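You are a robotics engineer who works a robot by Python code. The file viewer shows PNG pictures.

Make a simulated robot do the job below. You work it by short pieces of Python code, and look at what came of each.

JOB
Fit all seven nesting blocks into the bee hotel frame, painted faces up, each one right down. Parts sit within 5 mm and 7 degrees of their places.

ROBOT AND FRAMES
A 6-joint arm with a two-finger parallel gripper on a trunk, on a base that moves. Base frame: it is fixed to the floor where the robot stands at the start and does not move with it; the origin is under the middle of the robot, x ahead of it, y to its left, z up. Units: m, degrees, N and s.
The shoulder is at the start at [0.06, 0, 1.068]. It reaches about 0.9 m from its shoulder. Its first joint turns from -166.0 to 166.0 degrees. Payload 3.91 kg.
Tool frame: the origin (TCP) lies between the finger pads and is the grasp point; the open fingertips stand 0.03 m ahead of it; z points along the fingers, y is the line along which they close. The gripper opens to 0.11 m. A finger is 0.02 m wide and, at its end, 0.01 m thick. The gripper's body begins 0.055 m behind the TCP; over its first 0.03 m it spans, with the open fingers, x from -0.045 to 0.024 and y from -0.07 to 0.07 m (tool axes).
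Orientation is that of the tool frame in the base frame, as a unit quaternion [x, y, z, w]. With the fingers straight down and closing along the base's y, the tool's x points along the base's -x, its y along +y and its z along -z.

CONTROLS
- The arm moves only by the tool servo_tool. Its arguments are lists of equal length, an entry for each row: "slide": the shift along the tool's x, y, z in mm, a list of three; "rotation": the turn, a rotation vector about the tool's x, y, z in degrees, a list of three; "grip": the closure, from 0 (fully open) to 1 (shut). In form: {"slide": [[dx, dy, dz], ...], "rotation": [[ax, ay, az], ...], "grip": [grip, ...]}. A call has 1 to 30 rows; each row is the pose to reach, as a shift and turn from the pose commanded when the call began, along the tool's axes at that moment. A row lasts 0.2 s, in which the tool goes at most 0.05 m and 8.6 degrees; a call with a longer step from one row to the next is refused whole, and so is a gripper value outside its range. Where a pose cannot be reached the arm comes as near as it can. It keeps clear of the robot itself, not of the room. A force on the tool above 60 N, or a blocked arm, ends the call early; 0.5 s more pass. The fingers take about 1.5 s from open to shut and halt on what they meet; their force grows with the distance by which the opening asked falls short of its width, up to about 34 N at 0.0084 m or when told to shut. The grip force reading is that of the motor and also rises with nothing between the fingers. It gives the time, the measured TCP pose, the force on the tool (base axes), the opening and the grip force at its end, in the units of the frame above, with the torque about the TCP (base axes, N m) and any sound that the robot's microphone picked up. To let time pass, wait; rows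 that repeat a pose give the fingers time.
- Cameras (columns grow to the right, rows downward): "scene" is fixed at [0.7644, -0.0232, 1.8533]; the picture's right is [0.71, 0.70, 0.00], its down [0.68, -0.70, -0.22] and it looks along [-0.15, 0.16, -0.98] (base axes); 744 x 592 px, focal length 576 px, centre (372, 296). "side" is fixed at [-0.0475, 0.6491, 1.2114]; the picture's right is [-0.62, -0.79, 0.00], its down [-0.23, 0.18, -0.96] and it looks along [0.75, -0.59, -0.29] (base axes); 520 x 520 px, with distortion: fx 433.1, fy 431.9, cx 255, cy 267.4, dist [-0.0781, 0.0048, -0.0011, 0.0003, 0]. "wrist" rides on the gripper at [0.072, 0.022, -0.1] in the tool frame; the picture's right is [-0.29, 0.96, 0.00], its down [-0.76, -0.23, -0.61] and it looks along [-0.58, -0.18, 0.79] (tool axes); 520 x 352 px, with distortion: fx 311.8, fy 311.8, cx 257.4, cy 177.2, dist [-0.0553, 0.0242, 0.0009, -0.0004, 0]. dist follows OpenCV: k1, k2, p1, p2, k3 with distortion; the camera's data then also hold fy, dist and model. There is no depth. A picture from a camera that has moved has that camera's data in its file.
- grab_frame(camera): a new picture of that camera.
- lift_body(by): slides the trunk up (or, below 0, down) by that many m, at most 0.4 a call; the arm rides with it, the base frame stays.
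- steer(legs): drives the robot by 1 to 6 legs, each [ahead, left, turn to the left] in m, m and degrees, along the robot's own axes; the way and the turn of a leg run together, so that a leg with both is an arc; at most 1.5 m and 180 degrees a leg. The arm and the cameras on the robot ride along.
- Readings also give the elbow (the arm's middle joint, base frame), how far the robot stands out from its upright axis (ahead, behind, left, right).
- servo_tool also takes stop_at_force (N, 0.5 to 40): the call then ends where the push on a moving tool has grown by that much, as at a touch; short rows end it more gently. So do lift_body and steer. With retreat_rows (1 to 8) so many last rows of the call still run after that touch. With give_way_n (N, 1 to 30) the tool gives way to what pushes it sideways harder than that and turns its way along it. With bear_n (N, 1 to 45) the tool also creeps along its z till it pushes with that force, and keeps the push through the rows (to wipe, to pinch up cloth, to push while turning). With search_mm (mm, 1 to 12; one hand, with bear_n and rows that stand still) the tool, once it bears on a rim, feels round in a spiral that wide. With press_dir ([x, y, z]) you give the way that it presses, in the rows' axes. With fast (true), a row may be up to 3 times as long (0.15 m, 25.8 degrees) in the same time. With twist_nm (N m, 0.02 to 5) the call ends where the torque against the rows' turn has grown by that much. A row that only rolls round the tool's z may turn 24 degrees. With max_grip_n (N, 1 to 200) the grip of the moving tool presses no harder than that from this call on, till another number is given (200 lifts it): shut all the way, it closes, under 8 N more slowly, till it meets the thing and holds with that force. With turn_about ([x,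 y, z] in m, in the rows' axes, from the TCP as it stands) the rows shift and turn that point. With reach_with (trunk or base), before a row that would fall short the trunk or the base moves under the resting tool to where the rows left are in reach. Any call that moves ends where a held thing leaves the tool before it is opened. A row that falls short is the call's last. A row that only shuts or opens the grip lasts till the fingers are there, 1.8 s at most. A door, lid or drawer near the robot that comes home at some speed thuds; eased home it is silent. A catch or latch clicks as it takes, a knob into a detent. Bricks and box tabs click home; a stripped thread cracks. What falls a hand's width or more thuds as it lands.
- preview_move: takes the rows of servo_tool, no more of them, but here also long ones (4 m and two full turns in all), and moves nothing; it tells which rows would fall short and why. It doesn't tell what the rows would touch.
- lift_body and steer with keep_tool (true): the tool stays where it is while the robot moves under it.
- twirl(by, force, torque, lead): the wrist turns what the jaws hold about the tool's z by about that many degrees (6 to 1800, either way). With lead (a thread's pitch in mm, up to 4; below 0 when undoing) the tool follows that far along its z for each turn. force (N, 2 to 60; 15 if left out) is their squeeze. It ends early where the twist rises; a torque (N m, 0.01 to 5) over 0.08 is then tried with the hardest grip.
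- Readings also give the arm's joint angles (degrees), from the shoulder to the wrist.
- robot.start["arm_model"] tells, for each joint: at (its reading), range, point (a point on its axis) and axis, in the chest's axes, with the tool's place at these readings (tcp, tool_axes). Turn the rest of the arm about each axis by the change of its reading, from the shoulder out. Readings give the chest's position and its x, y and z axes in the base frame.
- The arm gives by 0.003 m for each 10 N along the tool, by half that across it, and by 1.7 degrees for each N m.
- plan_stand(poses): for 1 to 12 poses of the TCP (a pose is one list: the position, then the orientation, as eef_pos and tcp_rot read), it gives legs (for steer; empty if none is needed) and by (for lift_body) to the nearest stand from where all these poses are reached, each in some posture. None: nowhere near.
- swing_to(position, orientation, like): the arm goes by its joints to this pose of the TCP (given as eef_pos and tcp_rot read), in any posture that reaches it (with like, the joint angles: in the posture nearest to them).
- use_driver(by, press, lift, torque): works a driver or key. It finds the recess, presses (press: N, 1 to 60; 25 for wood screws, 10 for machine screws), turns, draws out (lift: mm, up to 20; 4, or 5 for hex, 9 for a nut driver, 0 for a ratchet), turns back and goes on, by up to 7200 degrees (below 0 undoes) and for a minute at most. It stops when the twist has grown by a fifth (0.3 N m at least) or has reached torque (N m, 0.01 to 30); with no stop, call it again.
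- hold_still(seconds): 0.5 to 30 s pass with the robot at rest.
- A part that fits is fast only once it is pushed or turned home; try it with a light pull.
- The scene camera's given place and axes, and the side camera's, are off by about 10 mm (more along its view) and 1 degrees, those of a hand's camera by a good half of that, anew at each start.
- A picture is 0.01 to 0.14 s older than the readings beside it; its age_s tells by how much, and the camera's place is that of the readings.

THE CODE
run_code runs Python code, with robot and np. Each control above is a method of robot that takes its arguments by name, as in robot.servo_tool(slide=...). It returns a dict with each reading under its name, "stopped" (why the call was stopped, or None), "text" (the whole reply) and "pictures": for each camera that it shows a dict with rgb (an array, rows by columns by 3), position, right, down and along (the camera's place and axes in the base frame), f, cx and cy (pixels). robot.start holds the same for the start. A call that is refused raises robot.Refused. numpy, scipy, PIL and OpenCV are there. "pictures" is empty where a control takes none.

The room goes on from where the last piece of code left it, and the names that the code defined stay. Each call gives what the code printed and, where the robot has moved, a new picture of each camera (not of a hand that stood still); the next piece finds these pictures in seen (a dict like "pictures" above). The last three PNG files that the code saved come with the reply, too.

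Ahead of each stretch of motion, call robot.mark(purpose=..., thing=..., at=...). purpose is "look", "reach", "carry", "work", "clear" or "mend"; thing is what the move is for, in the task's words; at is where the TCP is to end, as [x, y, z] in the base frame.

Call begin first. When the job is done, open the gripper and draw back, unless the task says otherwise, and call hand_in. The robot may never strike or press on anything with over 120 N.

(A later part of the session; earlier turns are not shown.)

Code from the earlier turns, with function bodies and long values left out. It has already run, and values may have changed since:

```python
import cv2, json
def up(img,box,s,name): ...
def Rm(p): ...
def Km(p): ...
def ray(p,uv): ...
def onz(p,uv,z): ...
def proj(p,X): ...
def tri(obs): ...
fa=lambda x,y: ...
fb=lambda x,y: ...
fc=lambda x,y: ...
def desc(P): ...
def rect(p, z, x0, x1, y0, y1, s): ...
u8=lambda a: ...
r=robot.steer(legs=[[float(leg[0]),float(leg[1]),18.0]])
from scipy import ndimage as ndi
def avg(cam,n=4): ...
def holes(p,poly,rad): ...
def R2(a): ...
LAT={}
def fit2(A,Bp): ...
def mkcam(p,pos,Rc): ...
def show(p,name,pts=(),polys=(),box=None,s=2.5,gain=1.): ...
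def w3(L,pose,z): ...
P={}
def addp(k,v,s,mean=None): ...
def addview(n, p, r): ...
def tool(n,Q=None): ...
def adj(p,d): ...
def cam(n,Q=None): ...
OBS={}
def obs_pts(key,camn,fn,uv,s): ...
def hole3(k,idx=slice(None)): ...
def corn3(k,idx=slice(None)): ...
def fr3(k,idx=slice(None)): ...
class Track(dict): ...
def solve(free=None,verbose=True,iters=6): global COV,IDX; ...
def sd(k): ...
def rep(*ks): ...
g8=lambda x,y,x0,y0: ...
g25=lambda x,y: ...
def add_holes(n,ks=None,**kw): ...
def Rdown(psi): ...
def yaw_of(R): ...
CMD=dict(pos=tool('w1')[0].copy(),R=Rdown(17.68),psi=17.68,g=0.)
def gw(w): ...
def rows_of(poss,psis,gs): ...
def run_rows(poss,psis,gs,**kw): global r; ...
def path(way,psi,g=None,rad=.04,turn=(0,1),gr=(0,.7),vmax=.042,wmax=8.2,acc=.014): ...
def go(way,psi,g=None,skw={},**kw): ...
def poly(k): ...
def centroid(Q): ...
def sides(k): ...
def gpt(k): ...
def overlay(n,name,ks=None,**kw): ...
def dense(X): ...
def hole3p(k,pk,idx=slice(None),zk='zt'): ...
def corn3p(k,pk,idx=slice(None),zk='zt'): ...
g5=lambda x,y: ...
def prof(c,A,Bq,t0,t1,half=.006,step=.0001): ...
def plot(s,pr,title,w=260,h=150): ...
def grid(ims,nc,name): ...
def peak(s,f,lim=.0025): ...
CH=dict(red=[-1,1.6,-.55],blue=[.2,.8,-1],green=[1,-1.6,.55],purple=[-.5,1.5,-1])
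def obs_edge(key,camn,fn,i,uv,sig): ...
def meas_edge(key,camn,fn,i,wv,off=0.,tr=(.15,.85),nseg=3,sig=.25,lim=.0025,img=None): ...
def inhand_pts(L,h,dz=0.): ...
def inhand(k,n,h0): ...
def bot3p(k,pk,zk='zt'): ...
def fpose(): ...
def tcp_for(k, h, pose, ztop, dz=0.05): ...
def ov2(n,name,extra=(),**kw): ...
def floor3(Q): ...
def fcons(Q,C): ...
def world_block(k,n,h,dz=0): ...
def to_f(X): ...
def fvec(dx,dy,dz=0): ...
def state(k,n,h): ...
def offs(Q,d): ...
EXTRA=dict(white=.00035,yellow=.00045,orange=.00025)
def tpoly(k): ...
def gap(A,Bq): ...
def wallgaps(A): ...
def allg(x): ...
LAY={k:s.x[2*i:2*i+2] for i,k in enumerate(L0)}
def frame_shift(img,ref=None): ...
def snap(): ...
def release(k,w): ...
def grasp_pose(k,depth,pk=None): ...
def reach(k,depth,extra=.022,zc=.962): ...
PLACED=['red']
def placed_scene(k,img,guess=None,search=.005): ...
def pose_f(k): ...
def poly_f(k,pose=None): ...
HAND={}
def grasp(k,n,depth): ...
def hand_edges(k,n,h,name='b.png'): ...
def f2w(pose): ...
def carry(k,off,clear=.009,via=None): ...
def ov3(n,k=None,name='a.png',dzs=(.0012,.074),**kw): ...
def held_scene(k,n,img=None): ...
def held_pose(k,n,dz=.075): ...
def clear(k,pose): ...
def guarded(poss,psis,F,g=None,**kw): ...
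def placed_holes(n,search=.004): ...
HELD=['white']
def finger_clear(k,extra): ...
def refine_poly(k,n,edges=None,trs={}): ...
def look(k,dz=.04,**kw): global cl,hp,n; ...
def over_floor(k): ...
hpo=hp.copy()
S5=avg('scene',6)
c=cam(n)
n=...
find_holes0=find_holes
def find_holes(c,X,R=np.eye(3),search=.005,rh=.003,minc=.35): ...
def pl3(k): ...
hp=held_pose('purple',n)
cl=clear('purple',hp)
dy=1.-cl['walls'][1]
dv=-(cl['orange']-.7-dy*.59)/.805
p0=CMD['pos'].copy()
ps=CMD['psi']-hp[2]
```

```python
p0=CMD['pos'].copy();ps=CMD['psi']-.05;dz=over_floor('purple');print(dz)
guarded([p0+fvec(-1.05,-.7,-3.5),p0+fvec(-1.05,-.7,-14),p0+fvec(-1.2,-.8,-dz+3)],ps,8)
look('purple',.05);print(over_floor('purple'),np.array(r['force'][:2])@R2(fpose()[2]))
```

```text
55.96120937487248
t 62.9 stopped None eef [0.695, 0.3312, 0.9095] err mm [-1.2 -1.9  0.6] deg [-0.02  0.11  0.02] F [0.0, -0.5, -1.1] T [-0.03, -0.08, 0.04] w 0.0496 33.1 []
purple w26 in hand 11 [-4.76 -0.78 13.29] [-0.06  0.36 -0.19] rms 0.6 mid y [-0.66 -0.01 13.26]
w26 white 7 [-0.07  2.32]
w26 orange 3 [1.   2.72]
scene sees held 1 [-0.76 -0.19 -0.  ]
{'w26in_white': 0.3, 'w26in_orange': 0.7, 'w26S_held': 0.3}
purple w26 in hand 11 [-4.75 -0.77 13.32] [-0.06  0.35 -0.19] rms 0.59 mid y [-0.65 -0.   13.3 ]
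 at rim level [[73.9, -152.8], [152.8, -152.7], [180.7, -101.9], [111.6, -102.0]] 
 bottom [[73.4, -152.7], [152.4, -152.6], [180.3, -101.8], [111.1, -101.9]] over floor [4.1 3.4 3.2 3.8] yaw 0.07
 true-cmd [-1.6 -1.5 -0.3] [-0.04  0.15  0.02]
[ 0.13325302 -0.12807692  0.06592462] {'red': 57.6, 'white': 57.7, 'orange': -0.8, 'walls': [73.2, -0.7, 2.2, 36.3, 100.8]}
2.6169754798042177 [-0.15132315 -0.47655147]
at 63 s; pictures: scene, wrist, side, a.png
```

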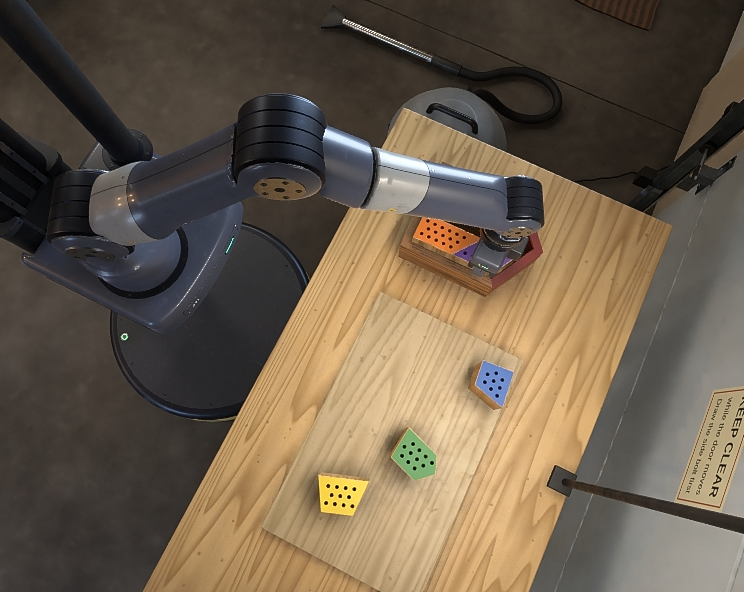

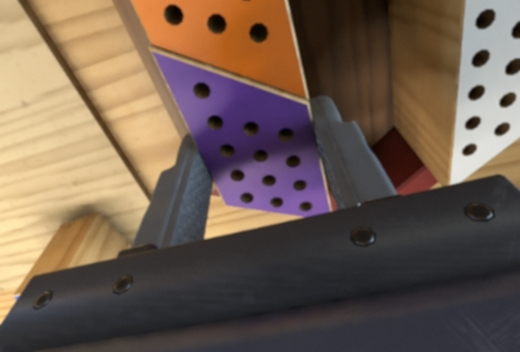

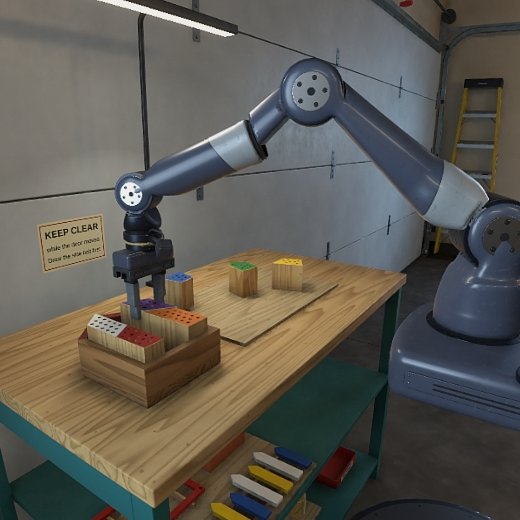

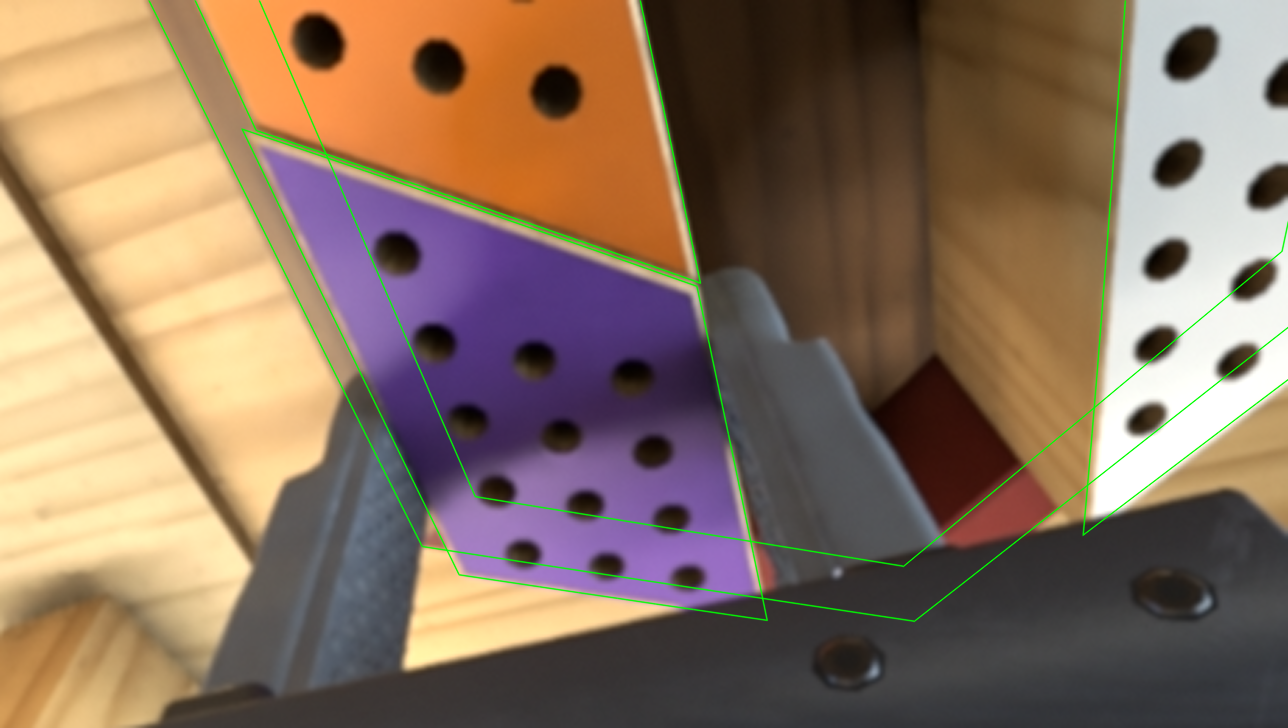

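```python
p0=CMD['pos'].copy();ps=CMD['psi']-.05
guarded([p0+fvec(.2,-.7,-1.5),p0+fvec(.2,-.7,-3.6)],ps,7)
look('purple',.03);print(over_floor('purple'),np.array(r['force'][:2])@R2(fpose()[2]))
```

```text
t 63.5 stopped None eef [0.6957, 0.3318, 0.9067] err mm [-0.9 -0.6  1.4] deg [0.1  0.13 0.07] F [-0.6, 1.2, 1.9] T [-0.03, 0.0, 0.0] w 0.0496 33.9 []
purple w27 in hand 10 [-4.78 -0.78 13.41] [ 0.07  0.18 -0.24] rms 0.46 mid y [-0.68 -0.01 13.4 ]
w27 white 6 [0.77 0.57]
w27 orange 2 [0.51 0.2 ]
scene sees held 1 [-0.16  0.05 -0.  ]
{'w27in_white': 0.4, 'w27in_orange': 0.6, 'w27S_held': 0.5}
purple w27 in hand 10 [-4.79 -0.77 13.43] [ 0.08  0.19 -0.24] rms 0.45 mid y [-0.69 -0.01 13.42]
 at rim level [[75.0, -152.7], [153.9, -152.5], [181.7, -101.7], [112.6, -101.8]] 
 bottom [[74.7, -152.7], [153.6, -152.5], [181.4, -101.7], [112.3, -101.8]] over floor [1.9 1.4 1.3 1.7] yaw 0.13
 true-cmd [-1.2 -0.5  1.3] [0.04 0.18 0.09]
[ 0.13451363 -0.1279586   0.12673314] {'red': 57.6, 'white': 57.6, 'orange': 0.2, 'walls': [74.5, -0.7, 1.2, 35.3, 100.6]}
0.5658638319928633 [-0.20864759  1.32531739]
at 64 s; pictures: scene, wrist, side, a.png
```

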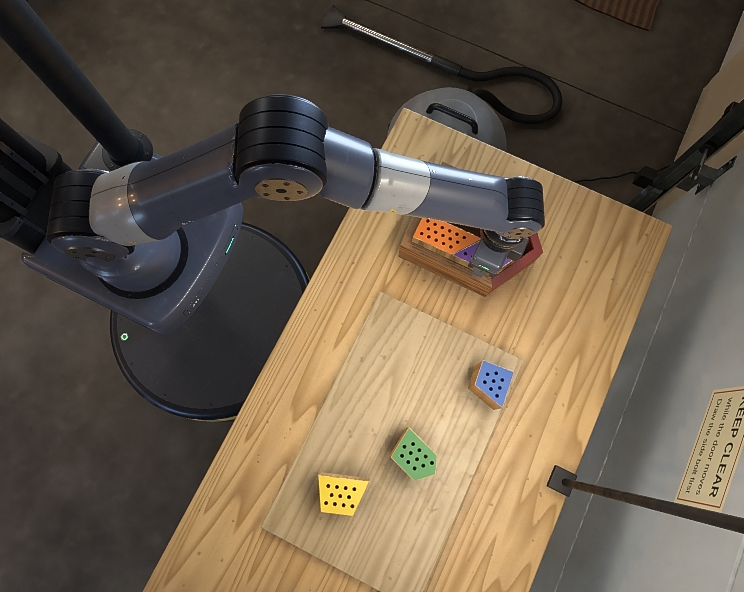

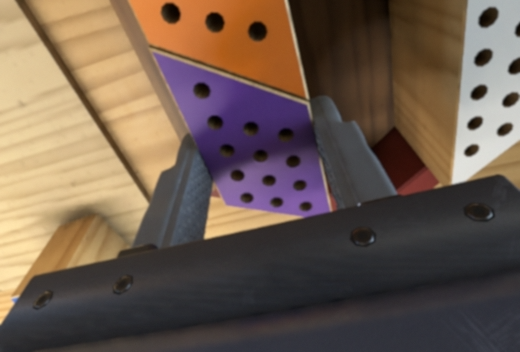

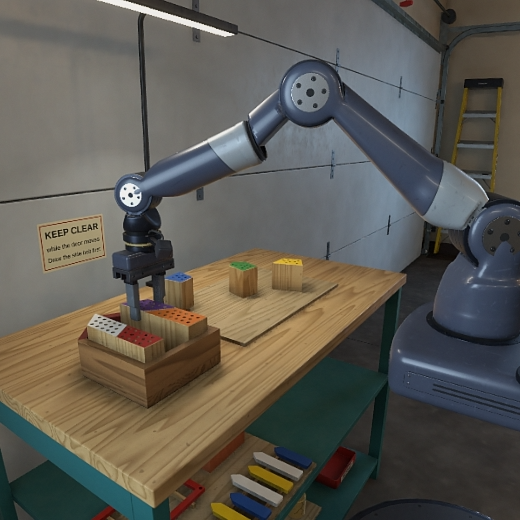

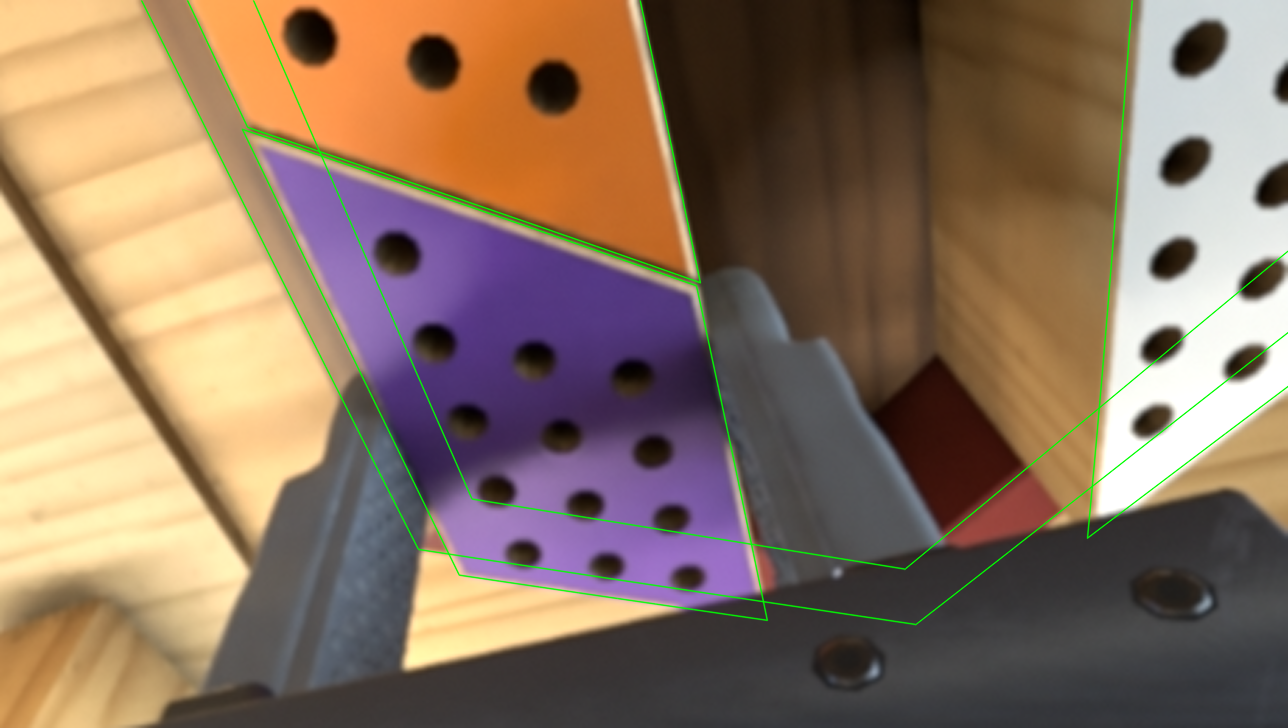

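```python
hpp=hp.copy()
release('purple',.064);HELD[0]=None;PLACED.append('purple')
n=reach('blue',.012,.02)
S6=avg('scene',6);frame_shift(S6['rgb'],S5['rgb'])
solve(verbose=n);refine_poly('blue',n);solve(verbose=n);rep('zp','v_'+n);print(*desc(poly('blue')),gpt('blue'))
c=cam(n);show(c,'a.png',proj(c,hole3('blue')(P)),[proj(c,dense(corn3('blue')(P)-[0,0,.0012]))],box=(100,0,420,250),s=4)
show(S6,'b.png',box=(385,150,555,305),s=6)
```

```text
t 64.1 stopped None eef [0.6948, 0.3304, 0.9062] err mm [-1.8 -2.   0.9] deg [-0.02  0.11  0.07] F [0.3, -0.6, 0.2] T [-0.02, 0.01, 0.0] w 0.0646 0.2 []
t 67.5 stopped None eef [0.8472, 0.1782, 0.9331] err mm [-0.2 -1.1  0.7] deg [-0.32 -0.06  0.26] F [0.5, 0.7, 1.0] T [0.02, 0.01, 0.01] w 0.0752 0.0 []
w28 blue 8 [1.17 1.02]
frame shift [('fout', 1, [0.21, -0.71]), ('fout', 3, [-0.0, -0.0]), ('fout', 0, [0.02, 0.0]), ('fin', 2, [1.29, 0.22])]
{'w28h_blue': 0.2}
blue [[-0.2, -0.1, -0.2, -0.2], [-0.3, -0.3, -0.3, -0.3], [-0.1, -0.1, -0.1, -0.1], [-0.1, -0.1, -0.2, -0.2]]
{'w28h_blue': 0.2, 'w28e_blue0': 0.2, 'w28e_blue1': 0.3, 'w28e_blue2': 0.1, 'w28e_blue3': 0.1}
zp [0.8926] +- [0.001]
v_w28 [-0.0005  0.0004  0.0001  0.      0.0004 -0.0002] +- [0.0003 0.0003 0.0003 0.0017 0.0017 0.0015]
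L [44.7 59.2 64.9 55.7] ang [ 90.1 109.8  70.2  89.9] dir [  0.   70.2 180.  -89.9] A 3052 (array([-0.00230131, -0.00160616]), np.float64(0.055692995762168115), (np.float64(-0.029934670066253808), np.float64(0.014740199249354791)))
at 67 s; pictures: scene, wrist, side, a.png, b.png
```

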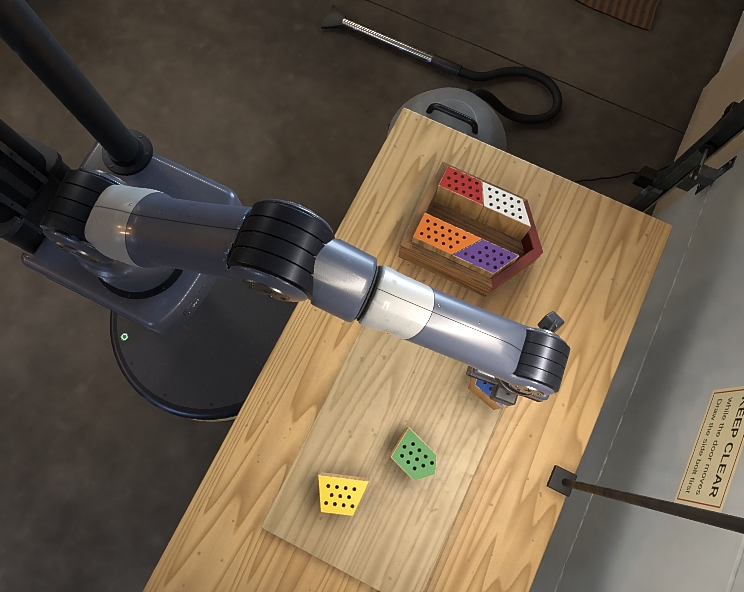

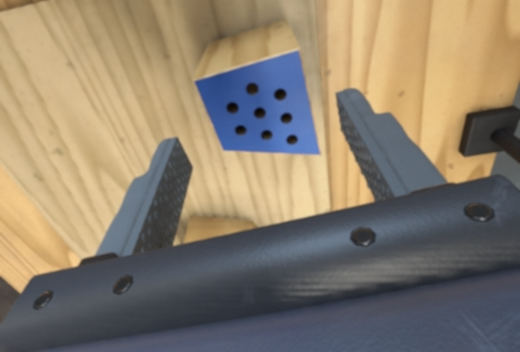

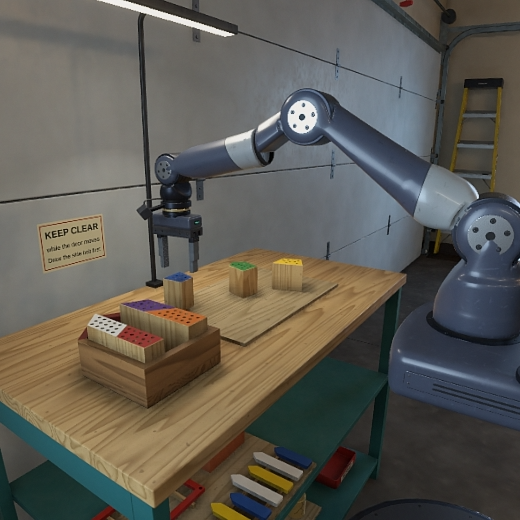

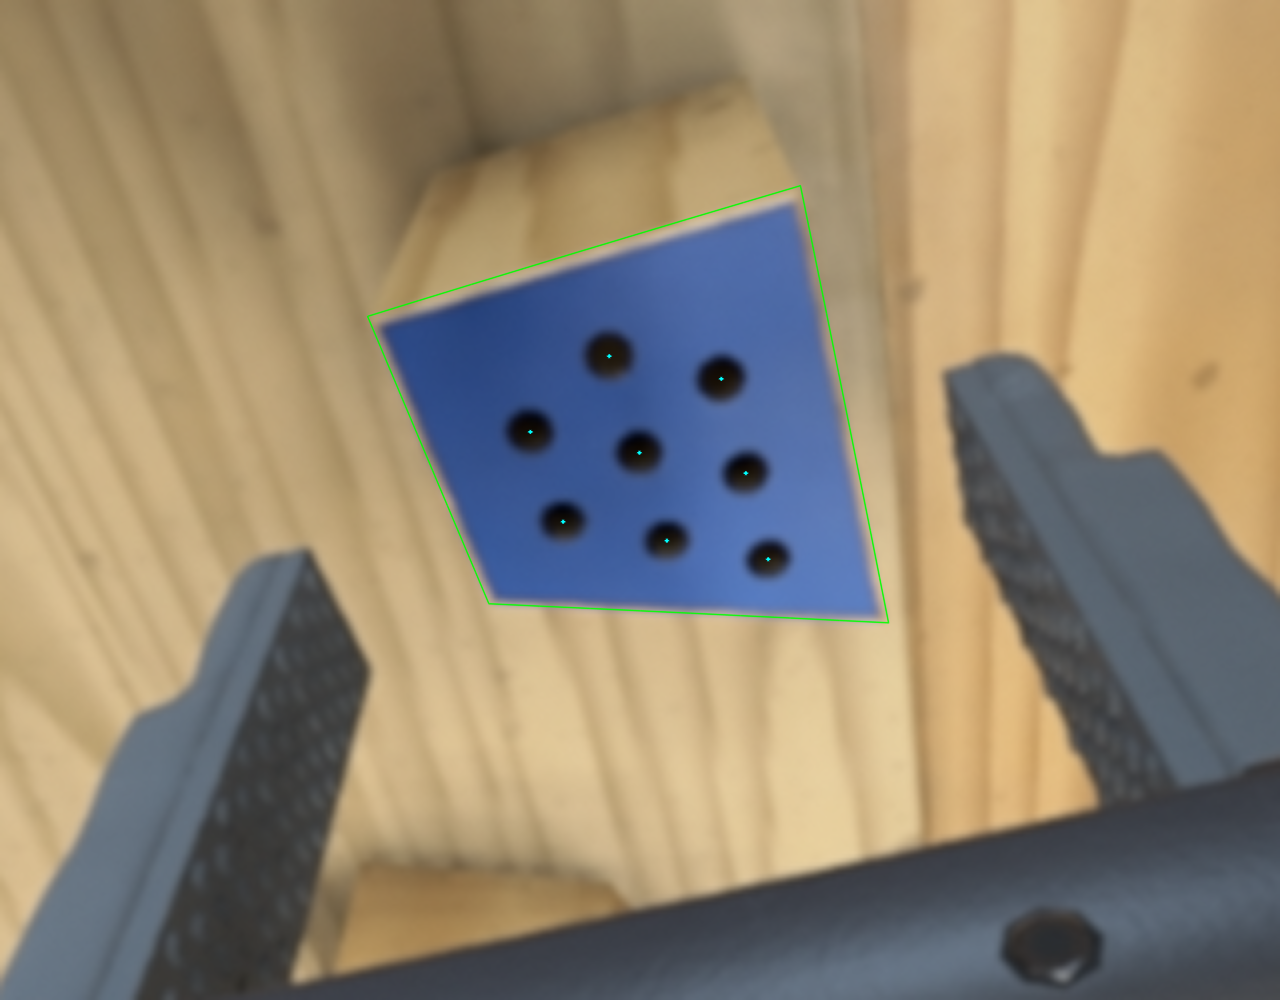

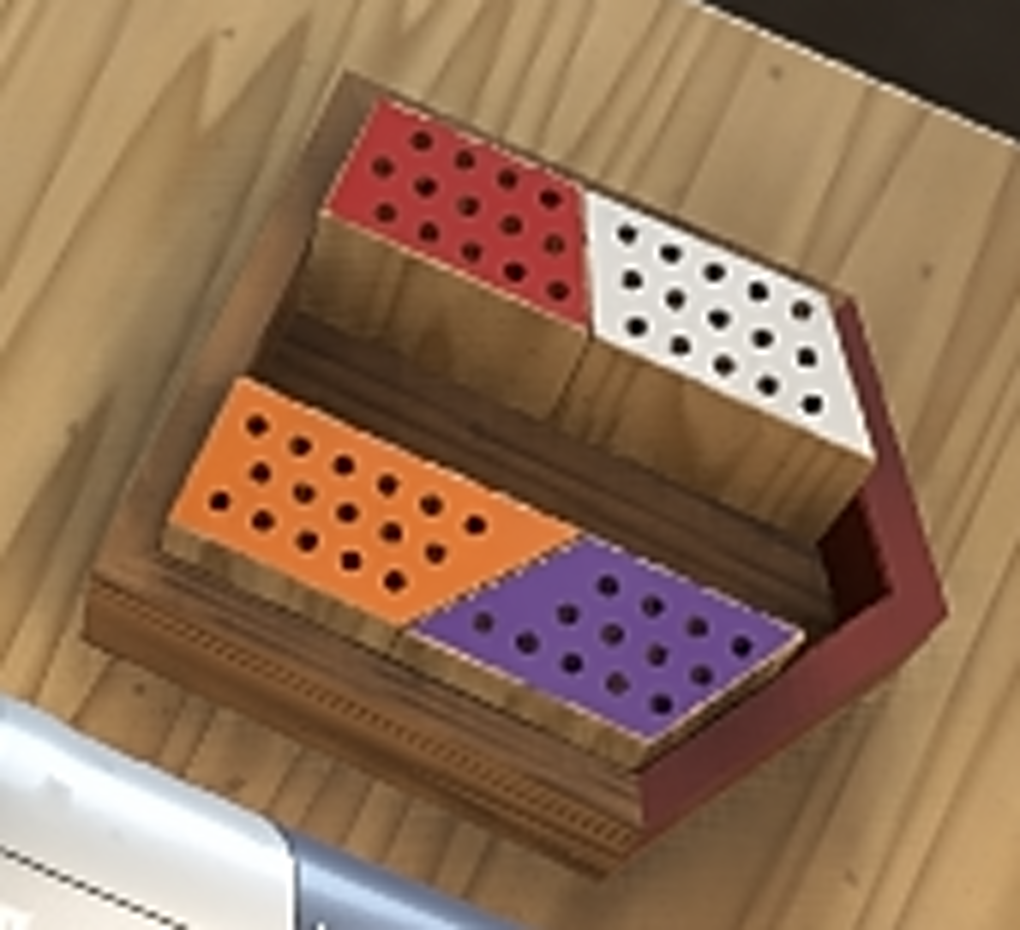

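```python
def placed_scene(k,img,guess=None,key='Sin_'):
    if guess is not None: addp('in_'+k,guess,[.01,.01,5])
    c=dict(cam('scene'));c['rgb']=img
    ii,uv=find_holes0(c,hole3p(k,'in_'+k,zk='zp')(P),search=.004)
    if len(ii): obs_pts(key+k,'scene',hole3p(k,'in_'+k,ii,'zp'),uv,.1)
    print(k,'scene holes',len(ii))
def check_scene(img):
    c=dict(cam('scene'));c['rgb']=img
    for k in PLACED:
        ii,uv=find_holes0(c,hole3p(k,'in_'+k,zk='zp')(P),search=.004)
        if len(ii)>=3:
            p=fit2(LAT[k][ii]*P['pitch'],to_f(onz(c,uv,P['zp'][0])));print(' moved?',k,len(ii),((p-pose_f(k))*[1e3,1e3,1]).round(2))
placed_scene('purple',S6['rgb'],f2w(hpp));solve(verbose='Sin');check_scene(S6['rgb'])
for k in PLACED: print(k,pose_f(k),(poly_f(k)*1e3).round(1).tolist())
n0,h0=grasp('blue',n,.012)
if 'blue' in HAND and .05<r['width']<.06:
    HELD[0]='blue'
    n=carry('blue',(4,-.5),clear=.006);placed_holes(n);held_scene('blue',n);solve(verbose=n);state('blue',n,HAND['blue']);hp=held_pose('blue',n);print(hp,clear('blue',hp));ov3(n,'blue',box=(60,0,460,260),s=3.2)
```

```text
purple scene holes 13
{'Sin_red': 0.7, 'Sin_white': 0.6, 'Sin_orange': 0.6, 'Sin_purple': 0.4}
 moved? red 14 [ 0.03 -0.02  0.04]
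 moved? white 15 [-0.03 -0.02  0.06]
 moved? orange 16 [-0.01  0.12  0.11]
 moved? purple 13 [-0.01 -0.    0.  ]
red [ 0.04171729 -0.02354673 -0.30124294] [[0.7, -1.1], [0.4, -43.9], [89.0, -44.3], [67.4, -1.5]]
white [ 0.12058267 -0.02290174  0.15907863] [[180.1, -44.1], [146.4, -1.7], [67.4, -1.9], [89.0, -44.3]]
orange [ 0.04474307 -0.12593029 -0.05190236] [[0.4, -152.0], [75.1, -152.1], [112.4, -101.4], [0.5, -101.3]]
purple [ 0.13494391 -0.12775936 -0.00338589] [[75.3, -152.4], [154.3, -152.4], [182.2, -101.6], [113.1, -101.6]]
t 68.6 stopped None eef [0.848, 0.1801, 0.8995] err mm [-0.2  0.4  1.1] deg [-0.35  0.1  -0.  ] F [-0.4, -0.4, -0.1] T [0.02, 0.02, -0.02] w 0.0752 0.0 []
blue w29 in hand 8 [-2.49  1.1  18.67] [-0.34  0.48 -0.24] rms 0.29 mid y [-0.2  -0.51 18.66]
t 70.2 stopped None eef [0.8478, 0.1802, 0.8996] err mm [-0.4  0.5  1.2] deg [-0.32 -0.06 -0.1 ] F [-1.1, 0.7, -0.3] T [-0.03, -0.05, -0.01] w 0.0545 34.1 []
blue w30 in hand 8 [-2.6   1.74 18.12] [ 0.08  0.38 -0.15] rms 0.34 mid y [-0.31  0.13 18.11]
t 73.8 stopped None eef [0.5861, 0.3532, 0.9901] err mm [ 0.1 -1.  -0.9] deg [-0.11 -0.02  0.03] F [0.5, -0.3, -1.4] T [0.01, 0.01, 0.0] w 0.0545 34.1 []
blue w31 in hand 8 [-2.46  1.72 17.88] [ 0.02  0.67 -0.17] rms 0.32 mid y [-0.16  0.11 17.85]
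w31 red 11 [-0.86  1.17]
w31 orange 5 [-0.35  0.87]
w31 purple 9 [-0.66  0.31]
{'w31in_red': 0.7, 'w31in_orange': 0.3, 'w31in_purple': 0.3}
 at rim level [[4.3, -100.7], [49.0, -100.6], [69.0, -44.9], [4.1, -45.0]] 
 bottom [[3.8, -100.9], [48.4, -100.8], [68.4, -45.1], [3.5, -45.2]] over floor [81.4 80.9 80.5 81.2] yaw 0.1
 true-cmd [-0.2 -0.2 -0.5] [-0.23 -0.09  0.08]
[ 0.03364952 -0.07141277  0.09892528] {'red': 0.9, 'white': 18.7, 'orange': 0.4, 'purple': 52.3, 'walls': [3.1, 51.1, 118.5, 88.7, 44.0]}
at 74 s; pictures: scene, wrist, side, a.png
```

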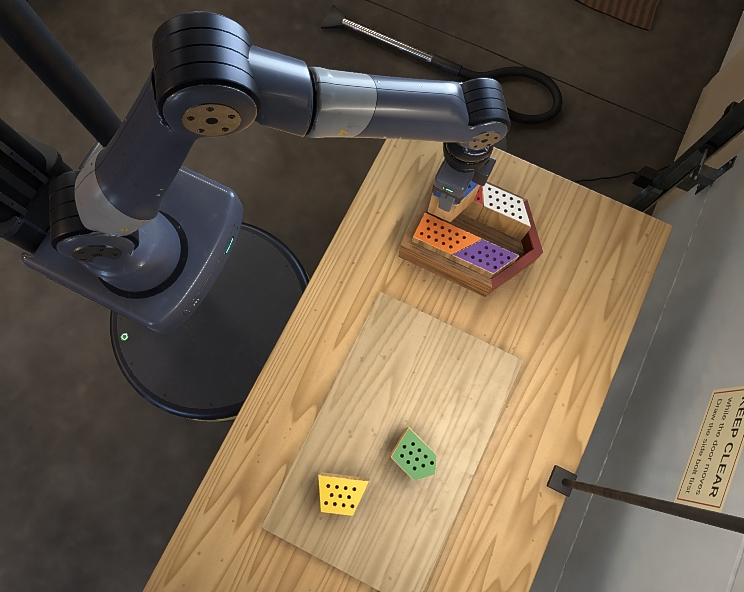

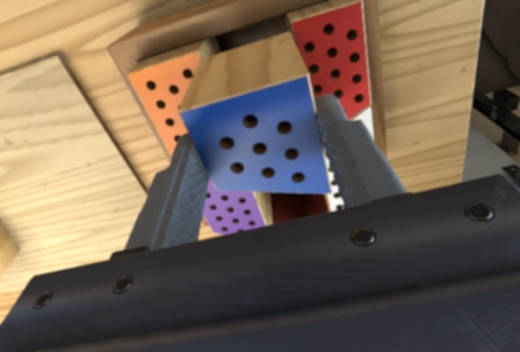

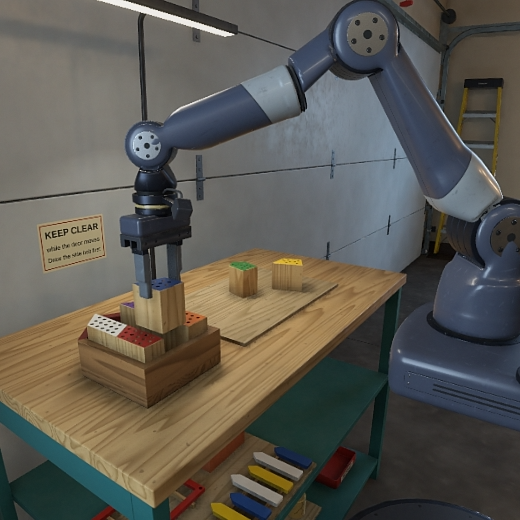

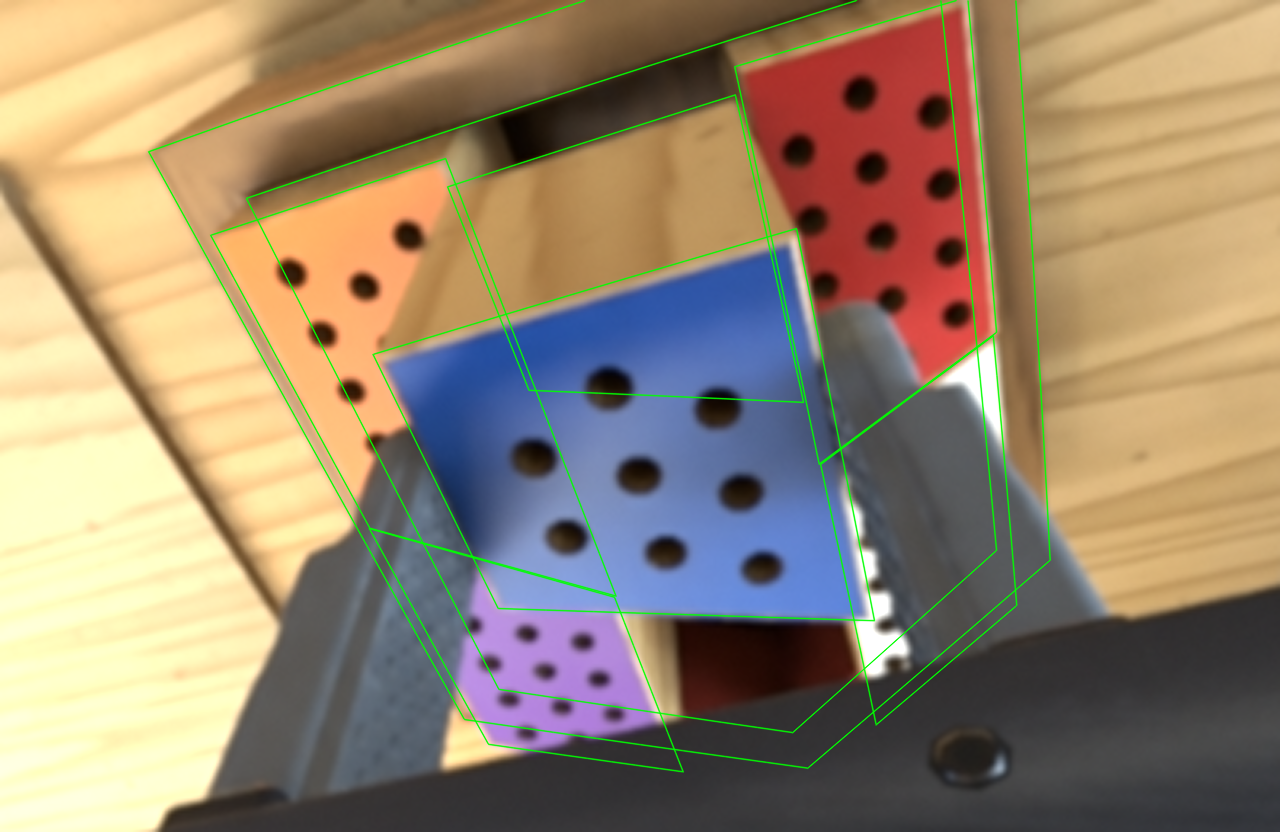

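```python
p0=CMD['pos'].copy();ps=CMD['psi']-.2;dz=over_floor('blue');print(dz)
guarded([p0+fvec(0,.3,-3),p0+fvec(0,.3,-10),p0+fvec(-.3,.3,-35),p0+fvec(-1,.3,-dz+19)],ps,7)
look('blue',.05,box=(60,0,520,260));print(over_floor('blue'),np.array(r['force'][:2])@R2(fpose()[2]))
```

```text
79.98266003581821
t 76.7 stopped None eef [0.5858, 0.3549, 0.9291] err mm [ 0.9  0.7 -1. ] deg [-0.11 -0.02  0.23] F [-1.1, 0.5, -1.7] T [0.01, -0.01, 0.03] w 0.0545 34.1 []
blue w32 in hand 8 [-2.45  1.72 17.81] [ 0.02  0.75 -0.16] rms 0.33 mid y [-0.15  0.11 17.78]
w32 red 8 [ 1.11 -0.45]
w32 orange 7 [ 1.77 -0.54]
{'w32in_red': 0.8, 'w32in_orange': 0.4}
blue w32 in hand 8 [-2.44  1.72 17.8 ] [ 0.03  0.75 -0.15] rms 0.33 mid y [-0.15  0.11 17.77]
 at rim level [[4.1, -100.1], [48.7, -100.1], [68.8, -44.4], [3.9, -44.4]] 
 bottom [[3.4, -100.3], [48.0, -100.3], [68.1, -44.7], [3.2, -44.7]] over floor [20.7 20.1 19.6 20.5] yaw -0.01
 true-cmd [ 0.5  0.3 -0.4] [-0.25 -0.04  0.18]
[ 0.03365359 -0.0707738  -0.01066692] {'red': 0.4, 'white': 18.4, 'orange': 1.1, 'purple': 52.7, 'walls': [3.2, 51.8, 118.9, 88.3, 43.4]}
19.262834109311065 [-0.89724334  0.80929253]
at 77 s; pictures: scene, wrist, side, a.png
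```

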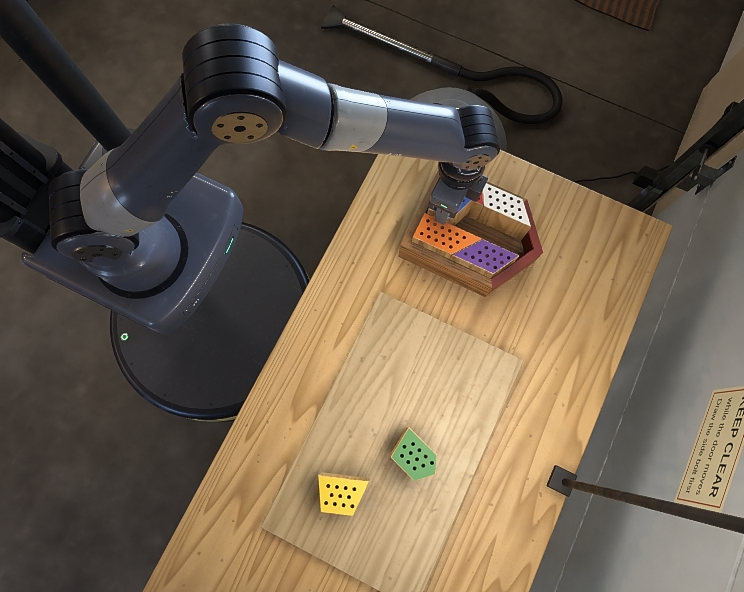

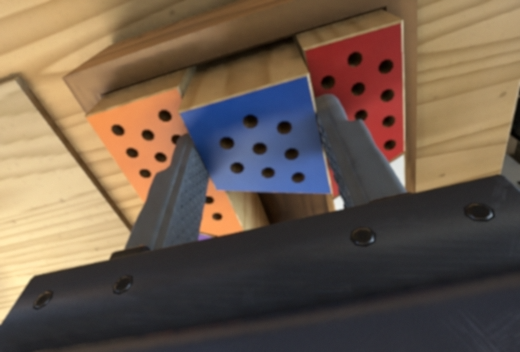

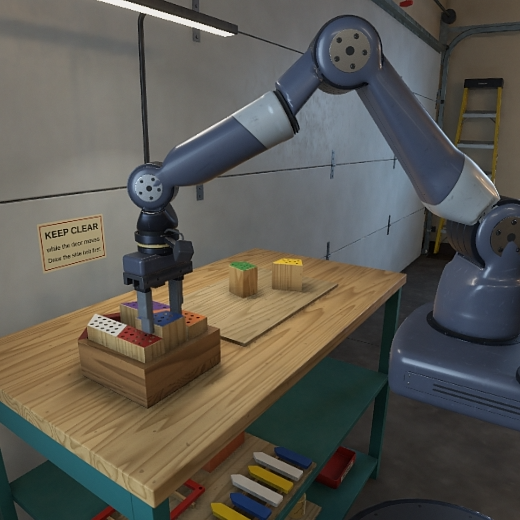

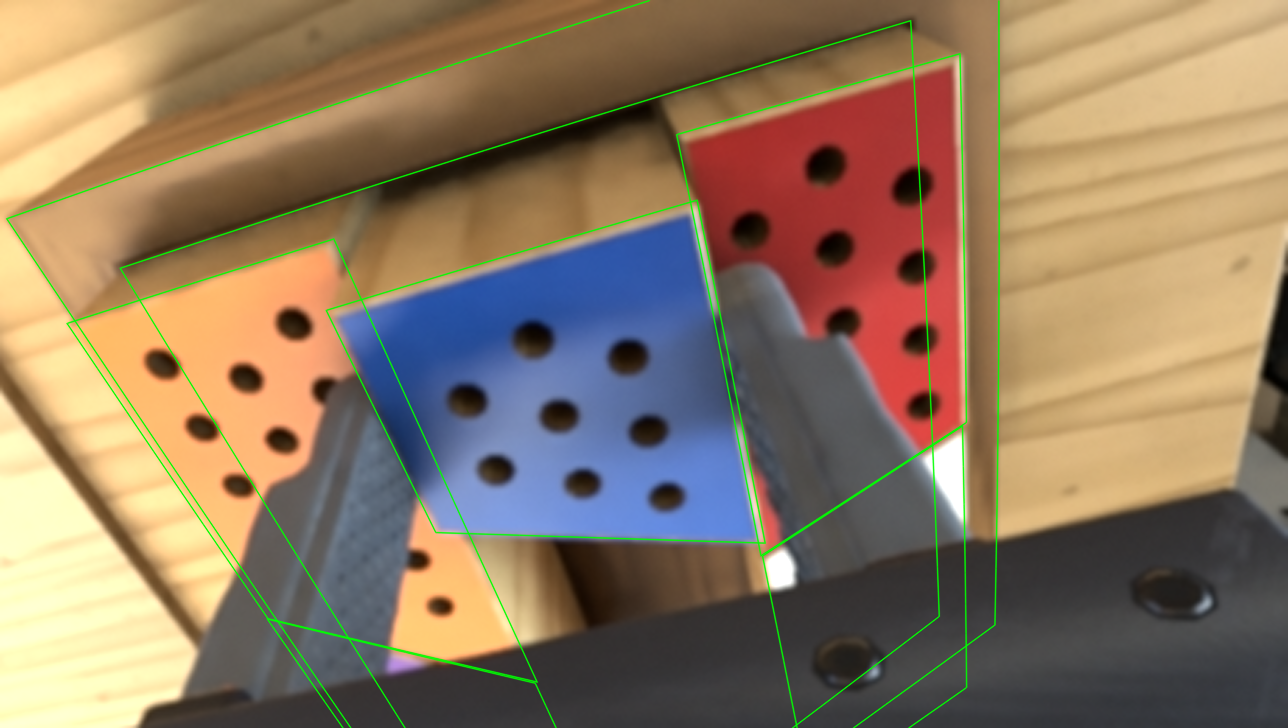

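```python
p0=CMD['pos'].copy();ps=CMD['psi']-.1
guarded([p0+fvec(-2.2,-.2,-3),p0+fvec(-3.7,-.3,-5.3)],ps,6)
look('blue',.05,box=(60,0,520,260));print(over_floor('blue'),np.array(r['force'][:2])@R2(fpose()[2]))
```

```text
t 77.5 stopped None eef [0.5826, 0.3508, 0.926] err mm [ 1.1 -2.   1.2] deg [ 0.02 -0.11  0.2 ] F [0.4, 1.3, 0.2] T [0.04, 0.04, -0.05] w 0.0545 33.7 []
blue w33 in hand 8 [-2.45  1.72 17.82] [ 0.06  0.73 -0.16] rms 0.33 mid y [-0.15  0.1  17.79]
w33 red 6 [-2.39 -0.37]
w33 orange 6 [-2.25 -0.42]
{'w33in_red': 0.4, 'w33in_orange': 1.7}
blue w33 in hand 8 [-2.44  1.73 17.81] [ 0.06  0.72 -0.17] rms 0.33 mid y [-0.14  0.12 17.78]
 at rim level [[0.7, -100.1], [45.4, -100.2], [65.5, -44.5], [0.6, -44.5]] 
 bottom [[0.2, -100.2], [44.8, -100.3], [65.0, -44.6], [0.1, -44.6]] over floor [16.7 16.2 15.8 16.6] yaw -0.06
 true-cmd [0.8 0.5 1. ] [-0.03 -0.07  0.23]
[ 0.03039038 -0.07077859 -0.05574804] {'red': 0.4, 'white': 21.2, 'orange': 1.1, 'purple': 55.3, 'walls': [-0.1, 51.8, 121.7, 90.8, 43.4]}
15.352860454622586 [0.77464648 1.11799947]
at 78 s; pictures: scene, wrist, side, a.png
```

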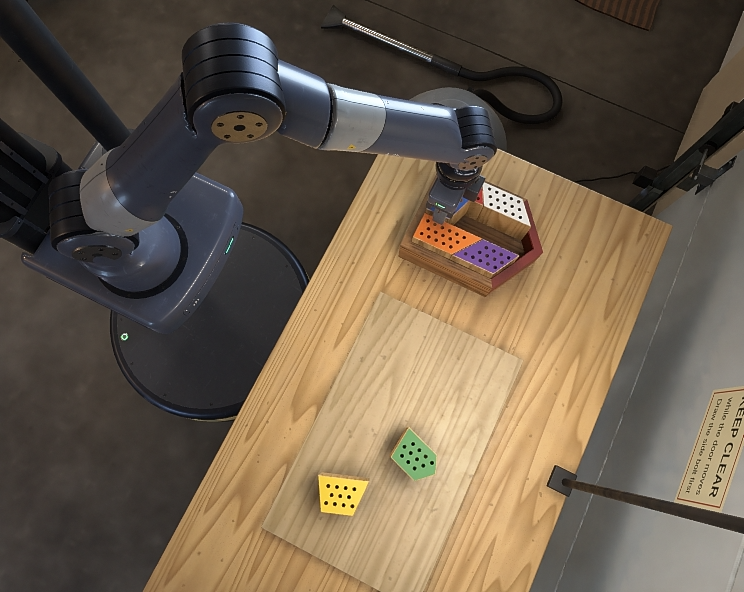

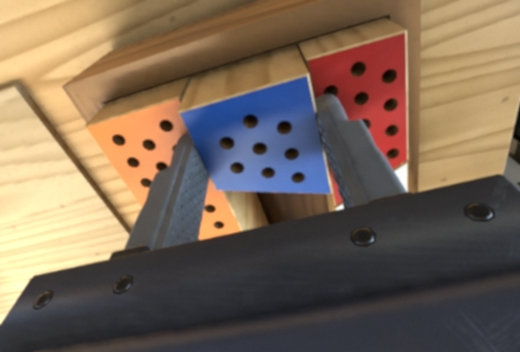

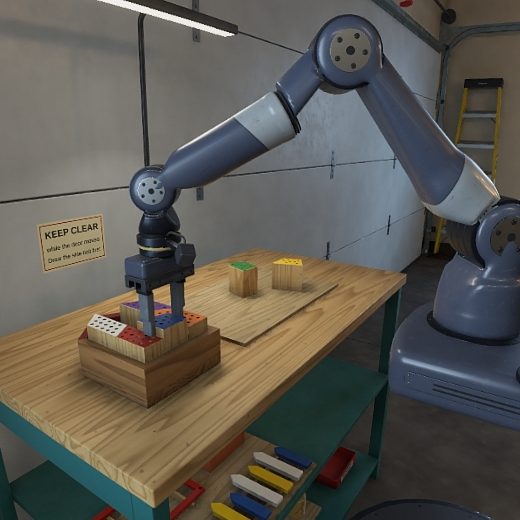

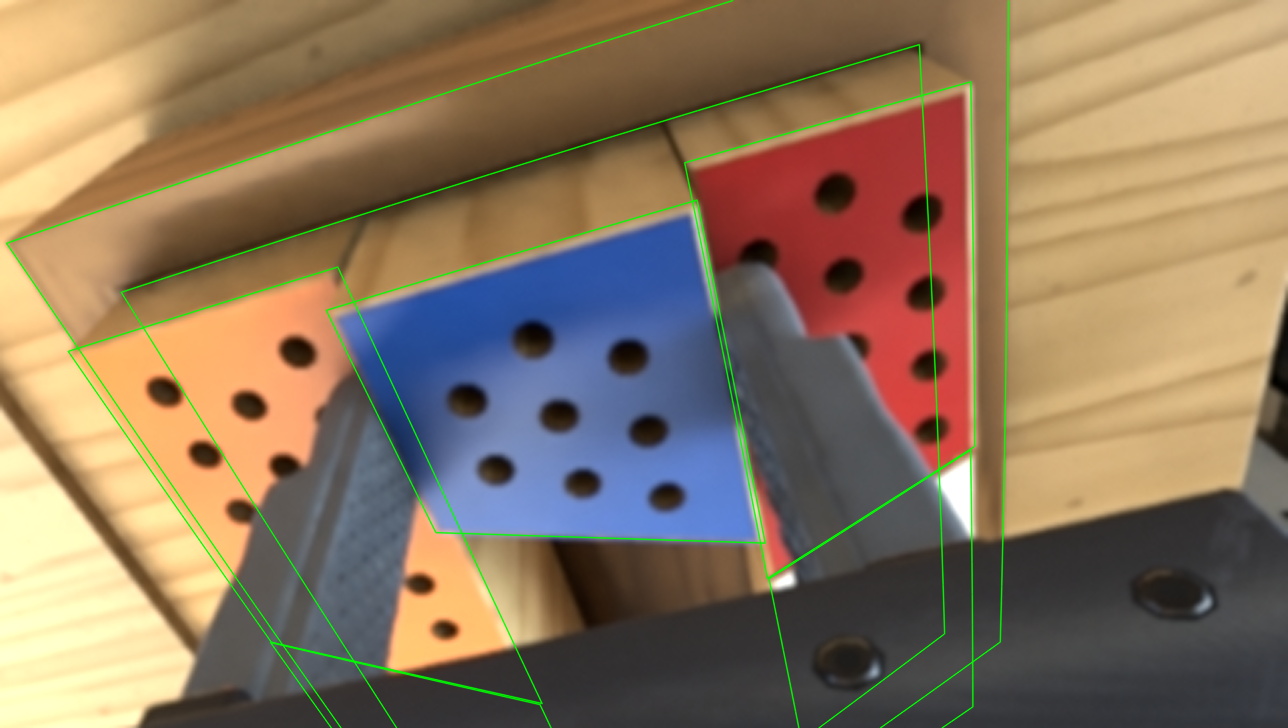

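```python
hpb=hp.copy()
release('blue',.075)
def seated(k,hp0):
    global n
    n=snap();HELD[0]=None;placed_holes(n);solve(free=['v_'+n],verbose=n);t,R=tool(n);w=f2w(hp0)
    h=inhand(k,n,np.r_[(np.r_[w[:2],P['zp'][0]]-t)@R,0,0,0]);X=world_block(k,n,h)
    p=fit2(poly(k),to_f(X));print('top vs others mm',((X[:,2]-P['zp'][0])*1e3).round(1),p,clear(k,p));return p
hpb=seated('blue',hpb)
```

```text
t 78.3 stopped None eef [0.5821, 0.3533, 0.9262] err mm [0.6 0.5 1.4] deg [0.  0.  0.2] F [0.5, 0.1, 3.0] T [0.06, 0.04, -0.04] w 0.0752 0.1 []
w34 red 8 [ 0.22 -0.18]
w34 orange 7 [-0.42  0.02]
{'w34in_red': 1.2, 'w34in_orange': 0.8}
blue w34 in hand 8 [-2.55  0.83 32.69] [ 0.02  0.22 -0.07] rms 0.11 mid y [-0.25 -0.78 32.68]
top vs others mm [-0.  -0.1 -0.1 -0. ] [ 0.0309461  -0.07093064 -0.13868197] {'red': 0.6, 'white': 20.8, 'orange': 0.9, 'purple': 54.8, 'walls': [0.5, 51.6, 121.2, 90.5, 43.5]}
at 78 s; pictures: scene, wrist, side
```

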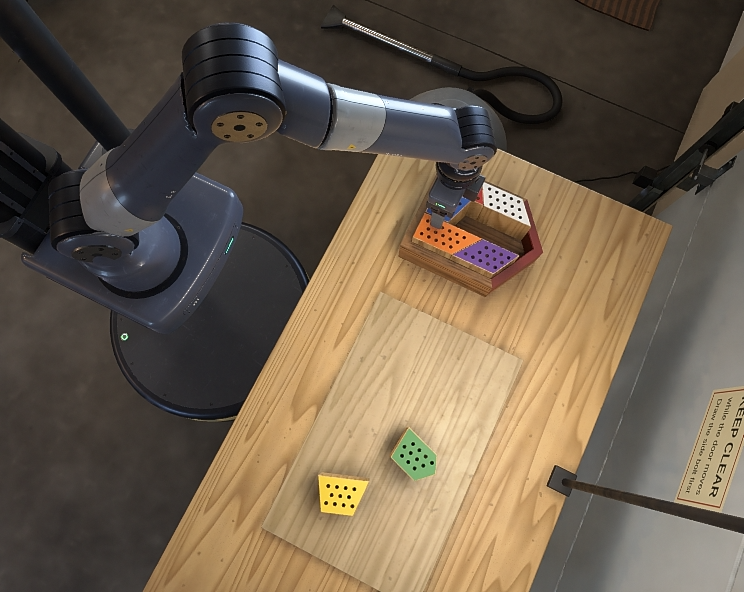

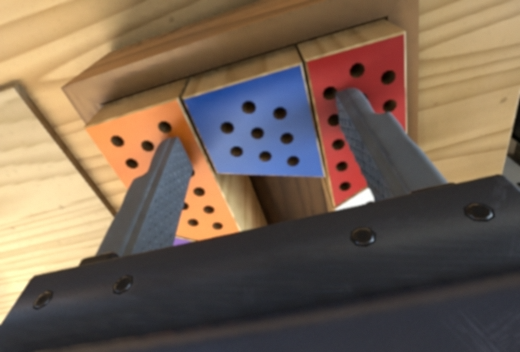

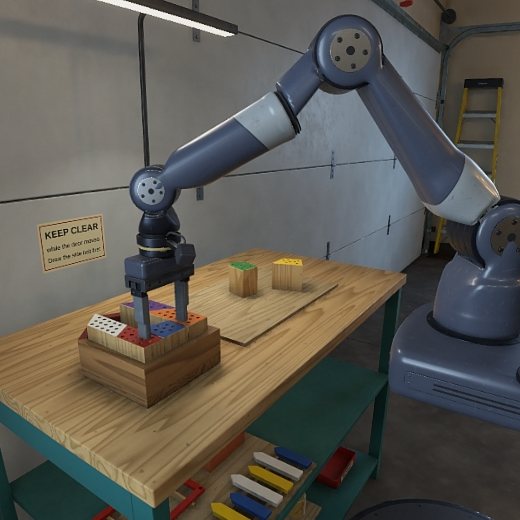

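```python
PLACED.append('blue');print(finger_clear('yellow',.02))
n=reach('yellow',.010,.0205)
S7=avg('scene',6);frame_shift(S7['rgb'],S6['rgb']);placed_scene('blue',S7['rgb'],f2w(hpb))
solve(verbose=n);check_scene(S7['rgb']);refine_poly('yellow',n);EXTRA['yellow']=0
for i in range(4): OBS.pop(f'Se_yellow{i}')
solve(verbose=n);rep('zp','v_'+n);print(*desc(poly('yellow')),gpt('yellow'));print(pose_f('blue'),clear('blue',pose_f('blue')))
c=cam(n);show(c,'a.png',proj(c,hole3('yellow')(P)),[proj(c,dense(corn3('yellow')(P)-[0,0,.0012]))],box=(100,0,420,250),s=4)
```

```text
[0.122 0.063]
t 84.4 stopped None eef [0.7915, -0.1266, 0.9316] err mm [ 1.5  0.4 -0.9] deg [ 0.04 -0.11 -0.2 ] F [-0.3, -0.2, -1.2] T [0.01, -0.03, 0.03] w 0.0752 0.0 []
w35 yellow 11 [-1.32 -0.85]
frame shift [('fout', 1, [-0.16, 0.14]), ('fout', 3, [0.0, 0.0]), ('fout', 0, [0.23, 0.13]), ('fin', 2, [-0.01, 0.09])]
blue scene holes 8
{'w35h_yellow': 0.2}
 moved? red 14 [-0.02  0.29 -0.04]
 moved? white 15 [-0.02 -0.02  0.01]
 moved? orange 16 [ 0.02  0.01 -0.  ]
 moved? purple 13 [-0.    0.05 -0.  ]
 moved? blue 8 [ 0.01  0.   -0.  ]
yellow [[0.6, 0.6, 0.6, 0.7], [0.7, 0.7, 0.7, 0.7], [0.7, 0.7, 0.7, 0.6], [0.4, 0.3, 0.2, 0.2]]
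{'w35h_yellow': 0.2, 'w35e_yellow0': 0.1, 'w35e_yellow1': 0.1, 'w35e_yellow2': 0.2, 'w35e_yellow3': 0.4}
zp [0.8926] +- [0.001]
v_w35 [-0.0002 -0.0005 -0.0002 -0.0002  0.0002  0.0004] +- [0.0003 0.0003 0.0002 0.0016 0.0016 0.0014]
L [57.  51.9 59.3 83.5] ang [ 78.2 101.8 109.7  70.3] dir [ 101.8  180.  -109.7    0. ] A 3778 (array([-0.00015611,  0.00001813]), np.float64(0.055795379289618204), (np.float64(-0.023862595078242756), np.float64(0.028038879650950917)))
[ 0.03084461 -0.07068352 -0.06515851] {'red': 0.3, 'white': 20.8, 'orange': 1.2, 'purple': 55.0, 'walls': [0.4, 51.9, 121.4, 90.4, 43.3]}
at 84 s; pictures: scene, wrist, side, a.png
```

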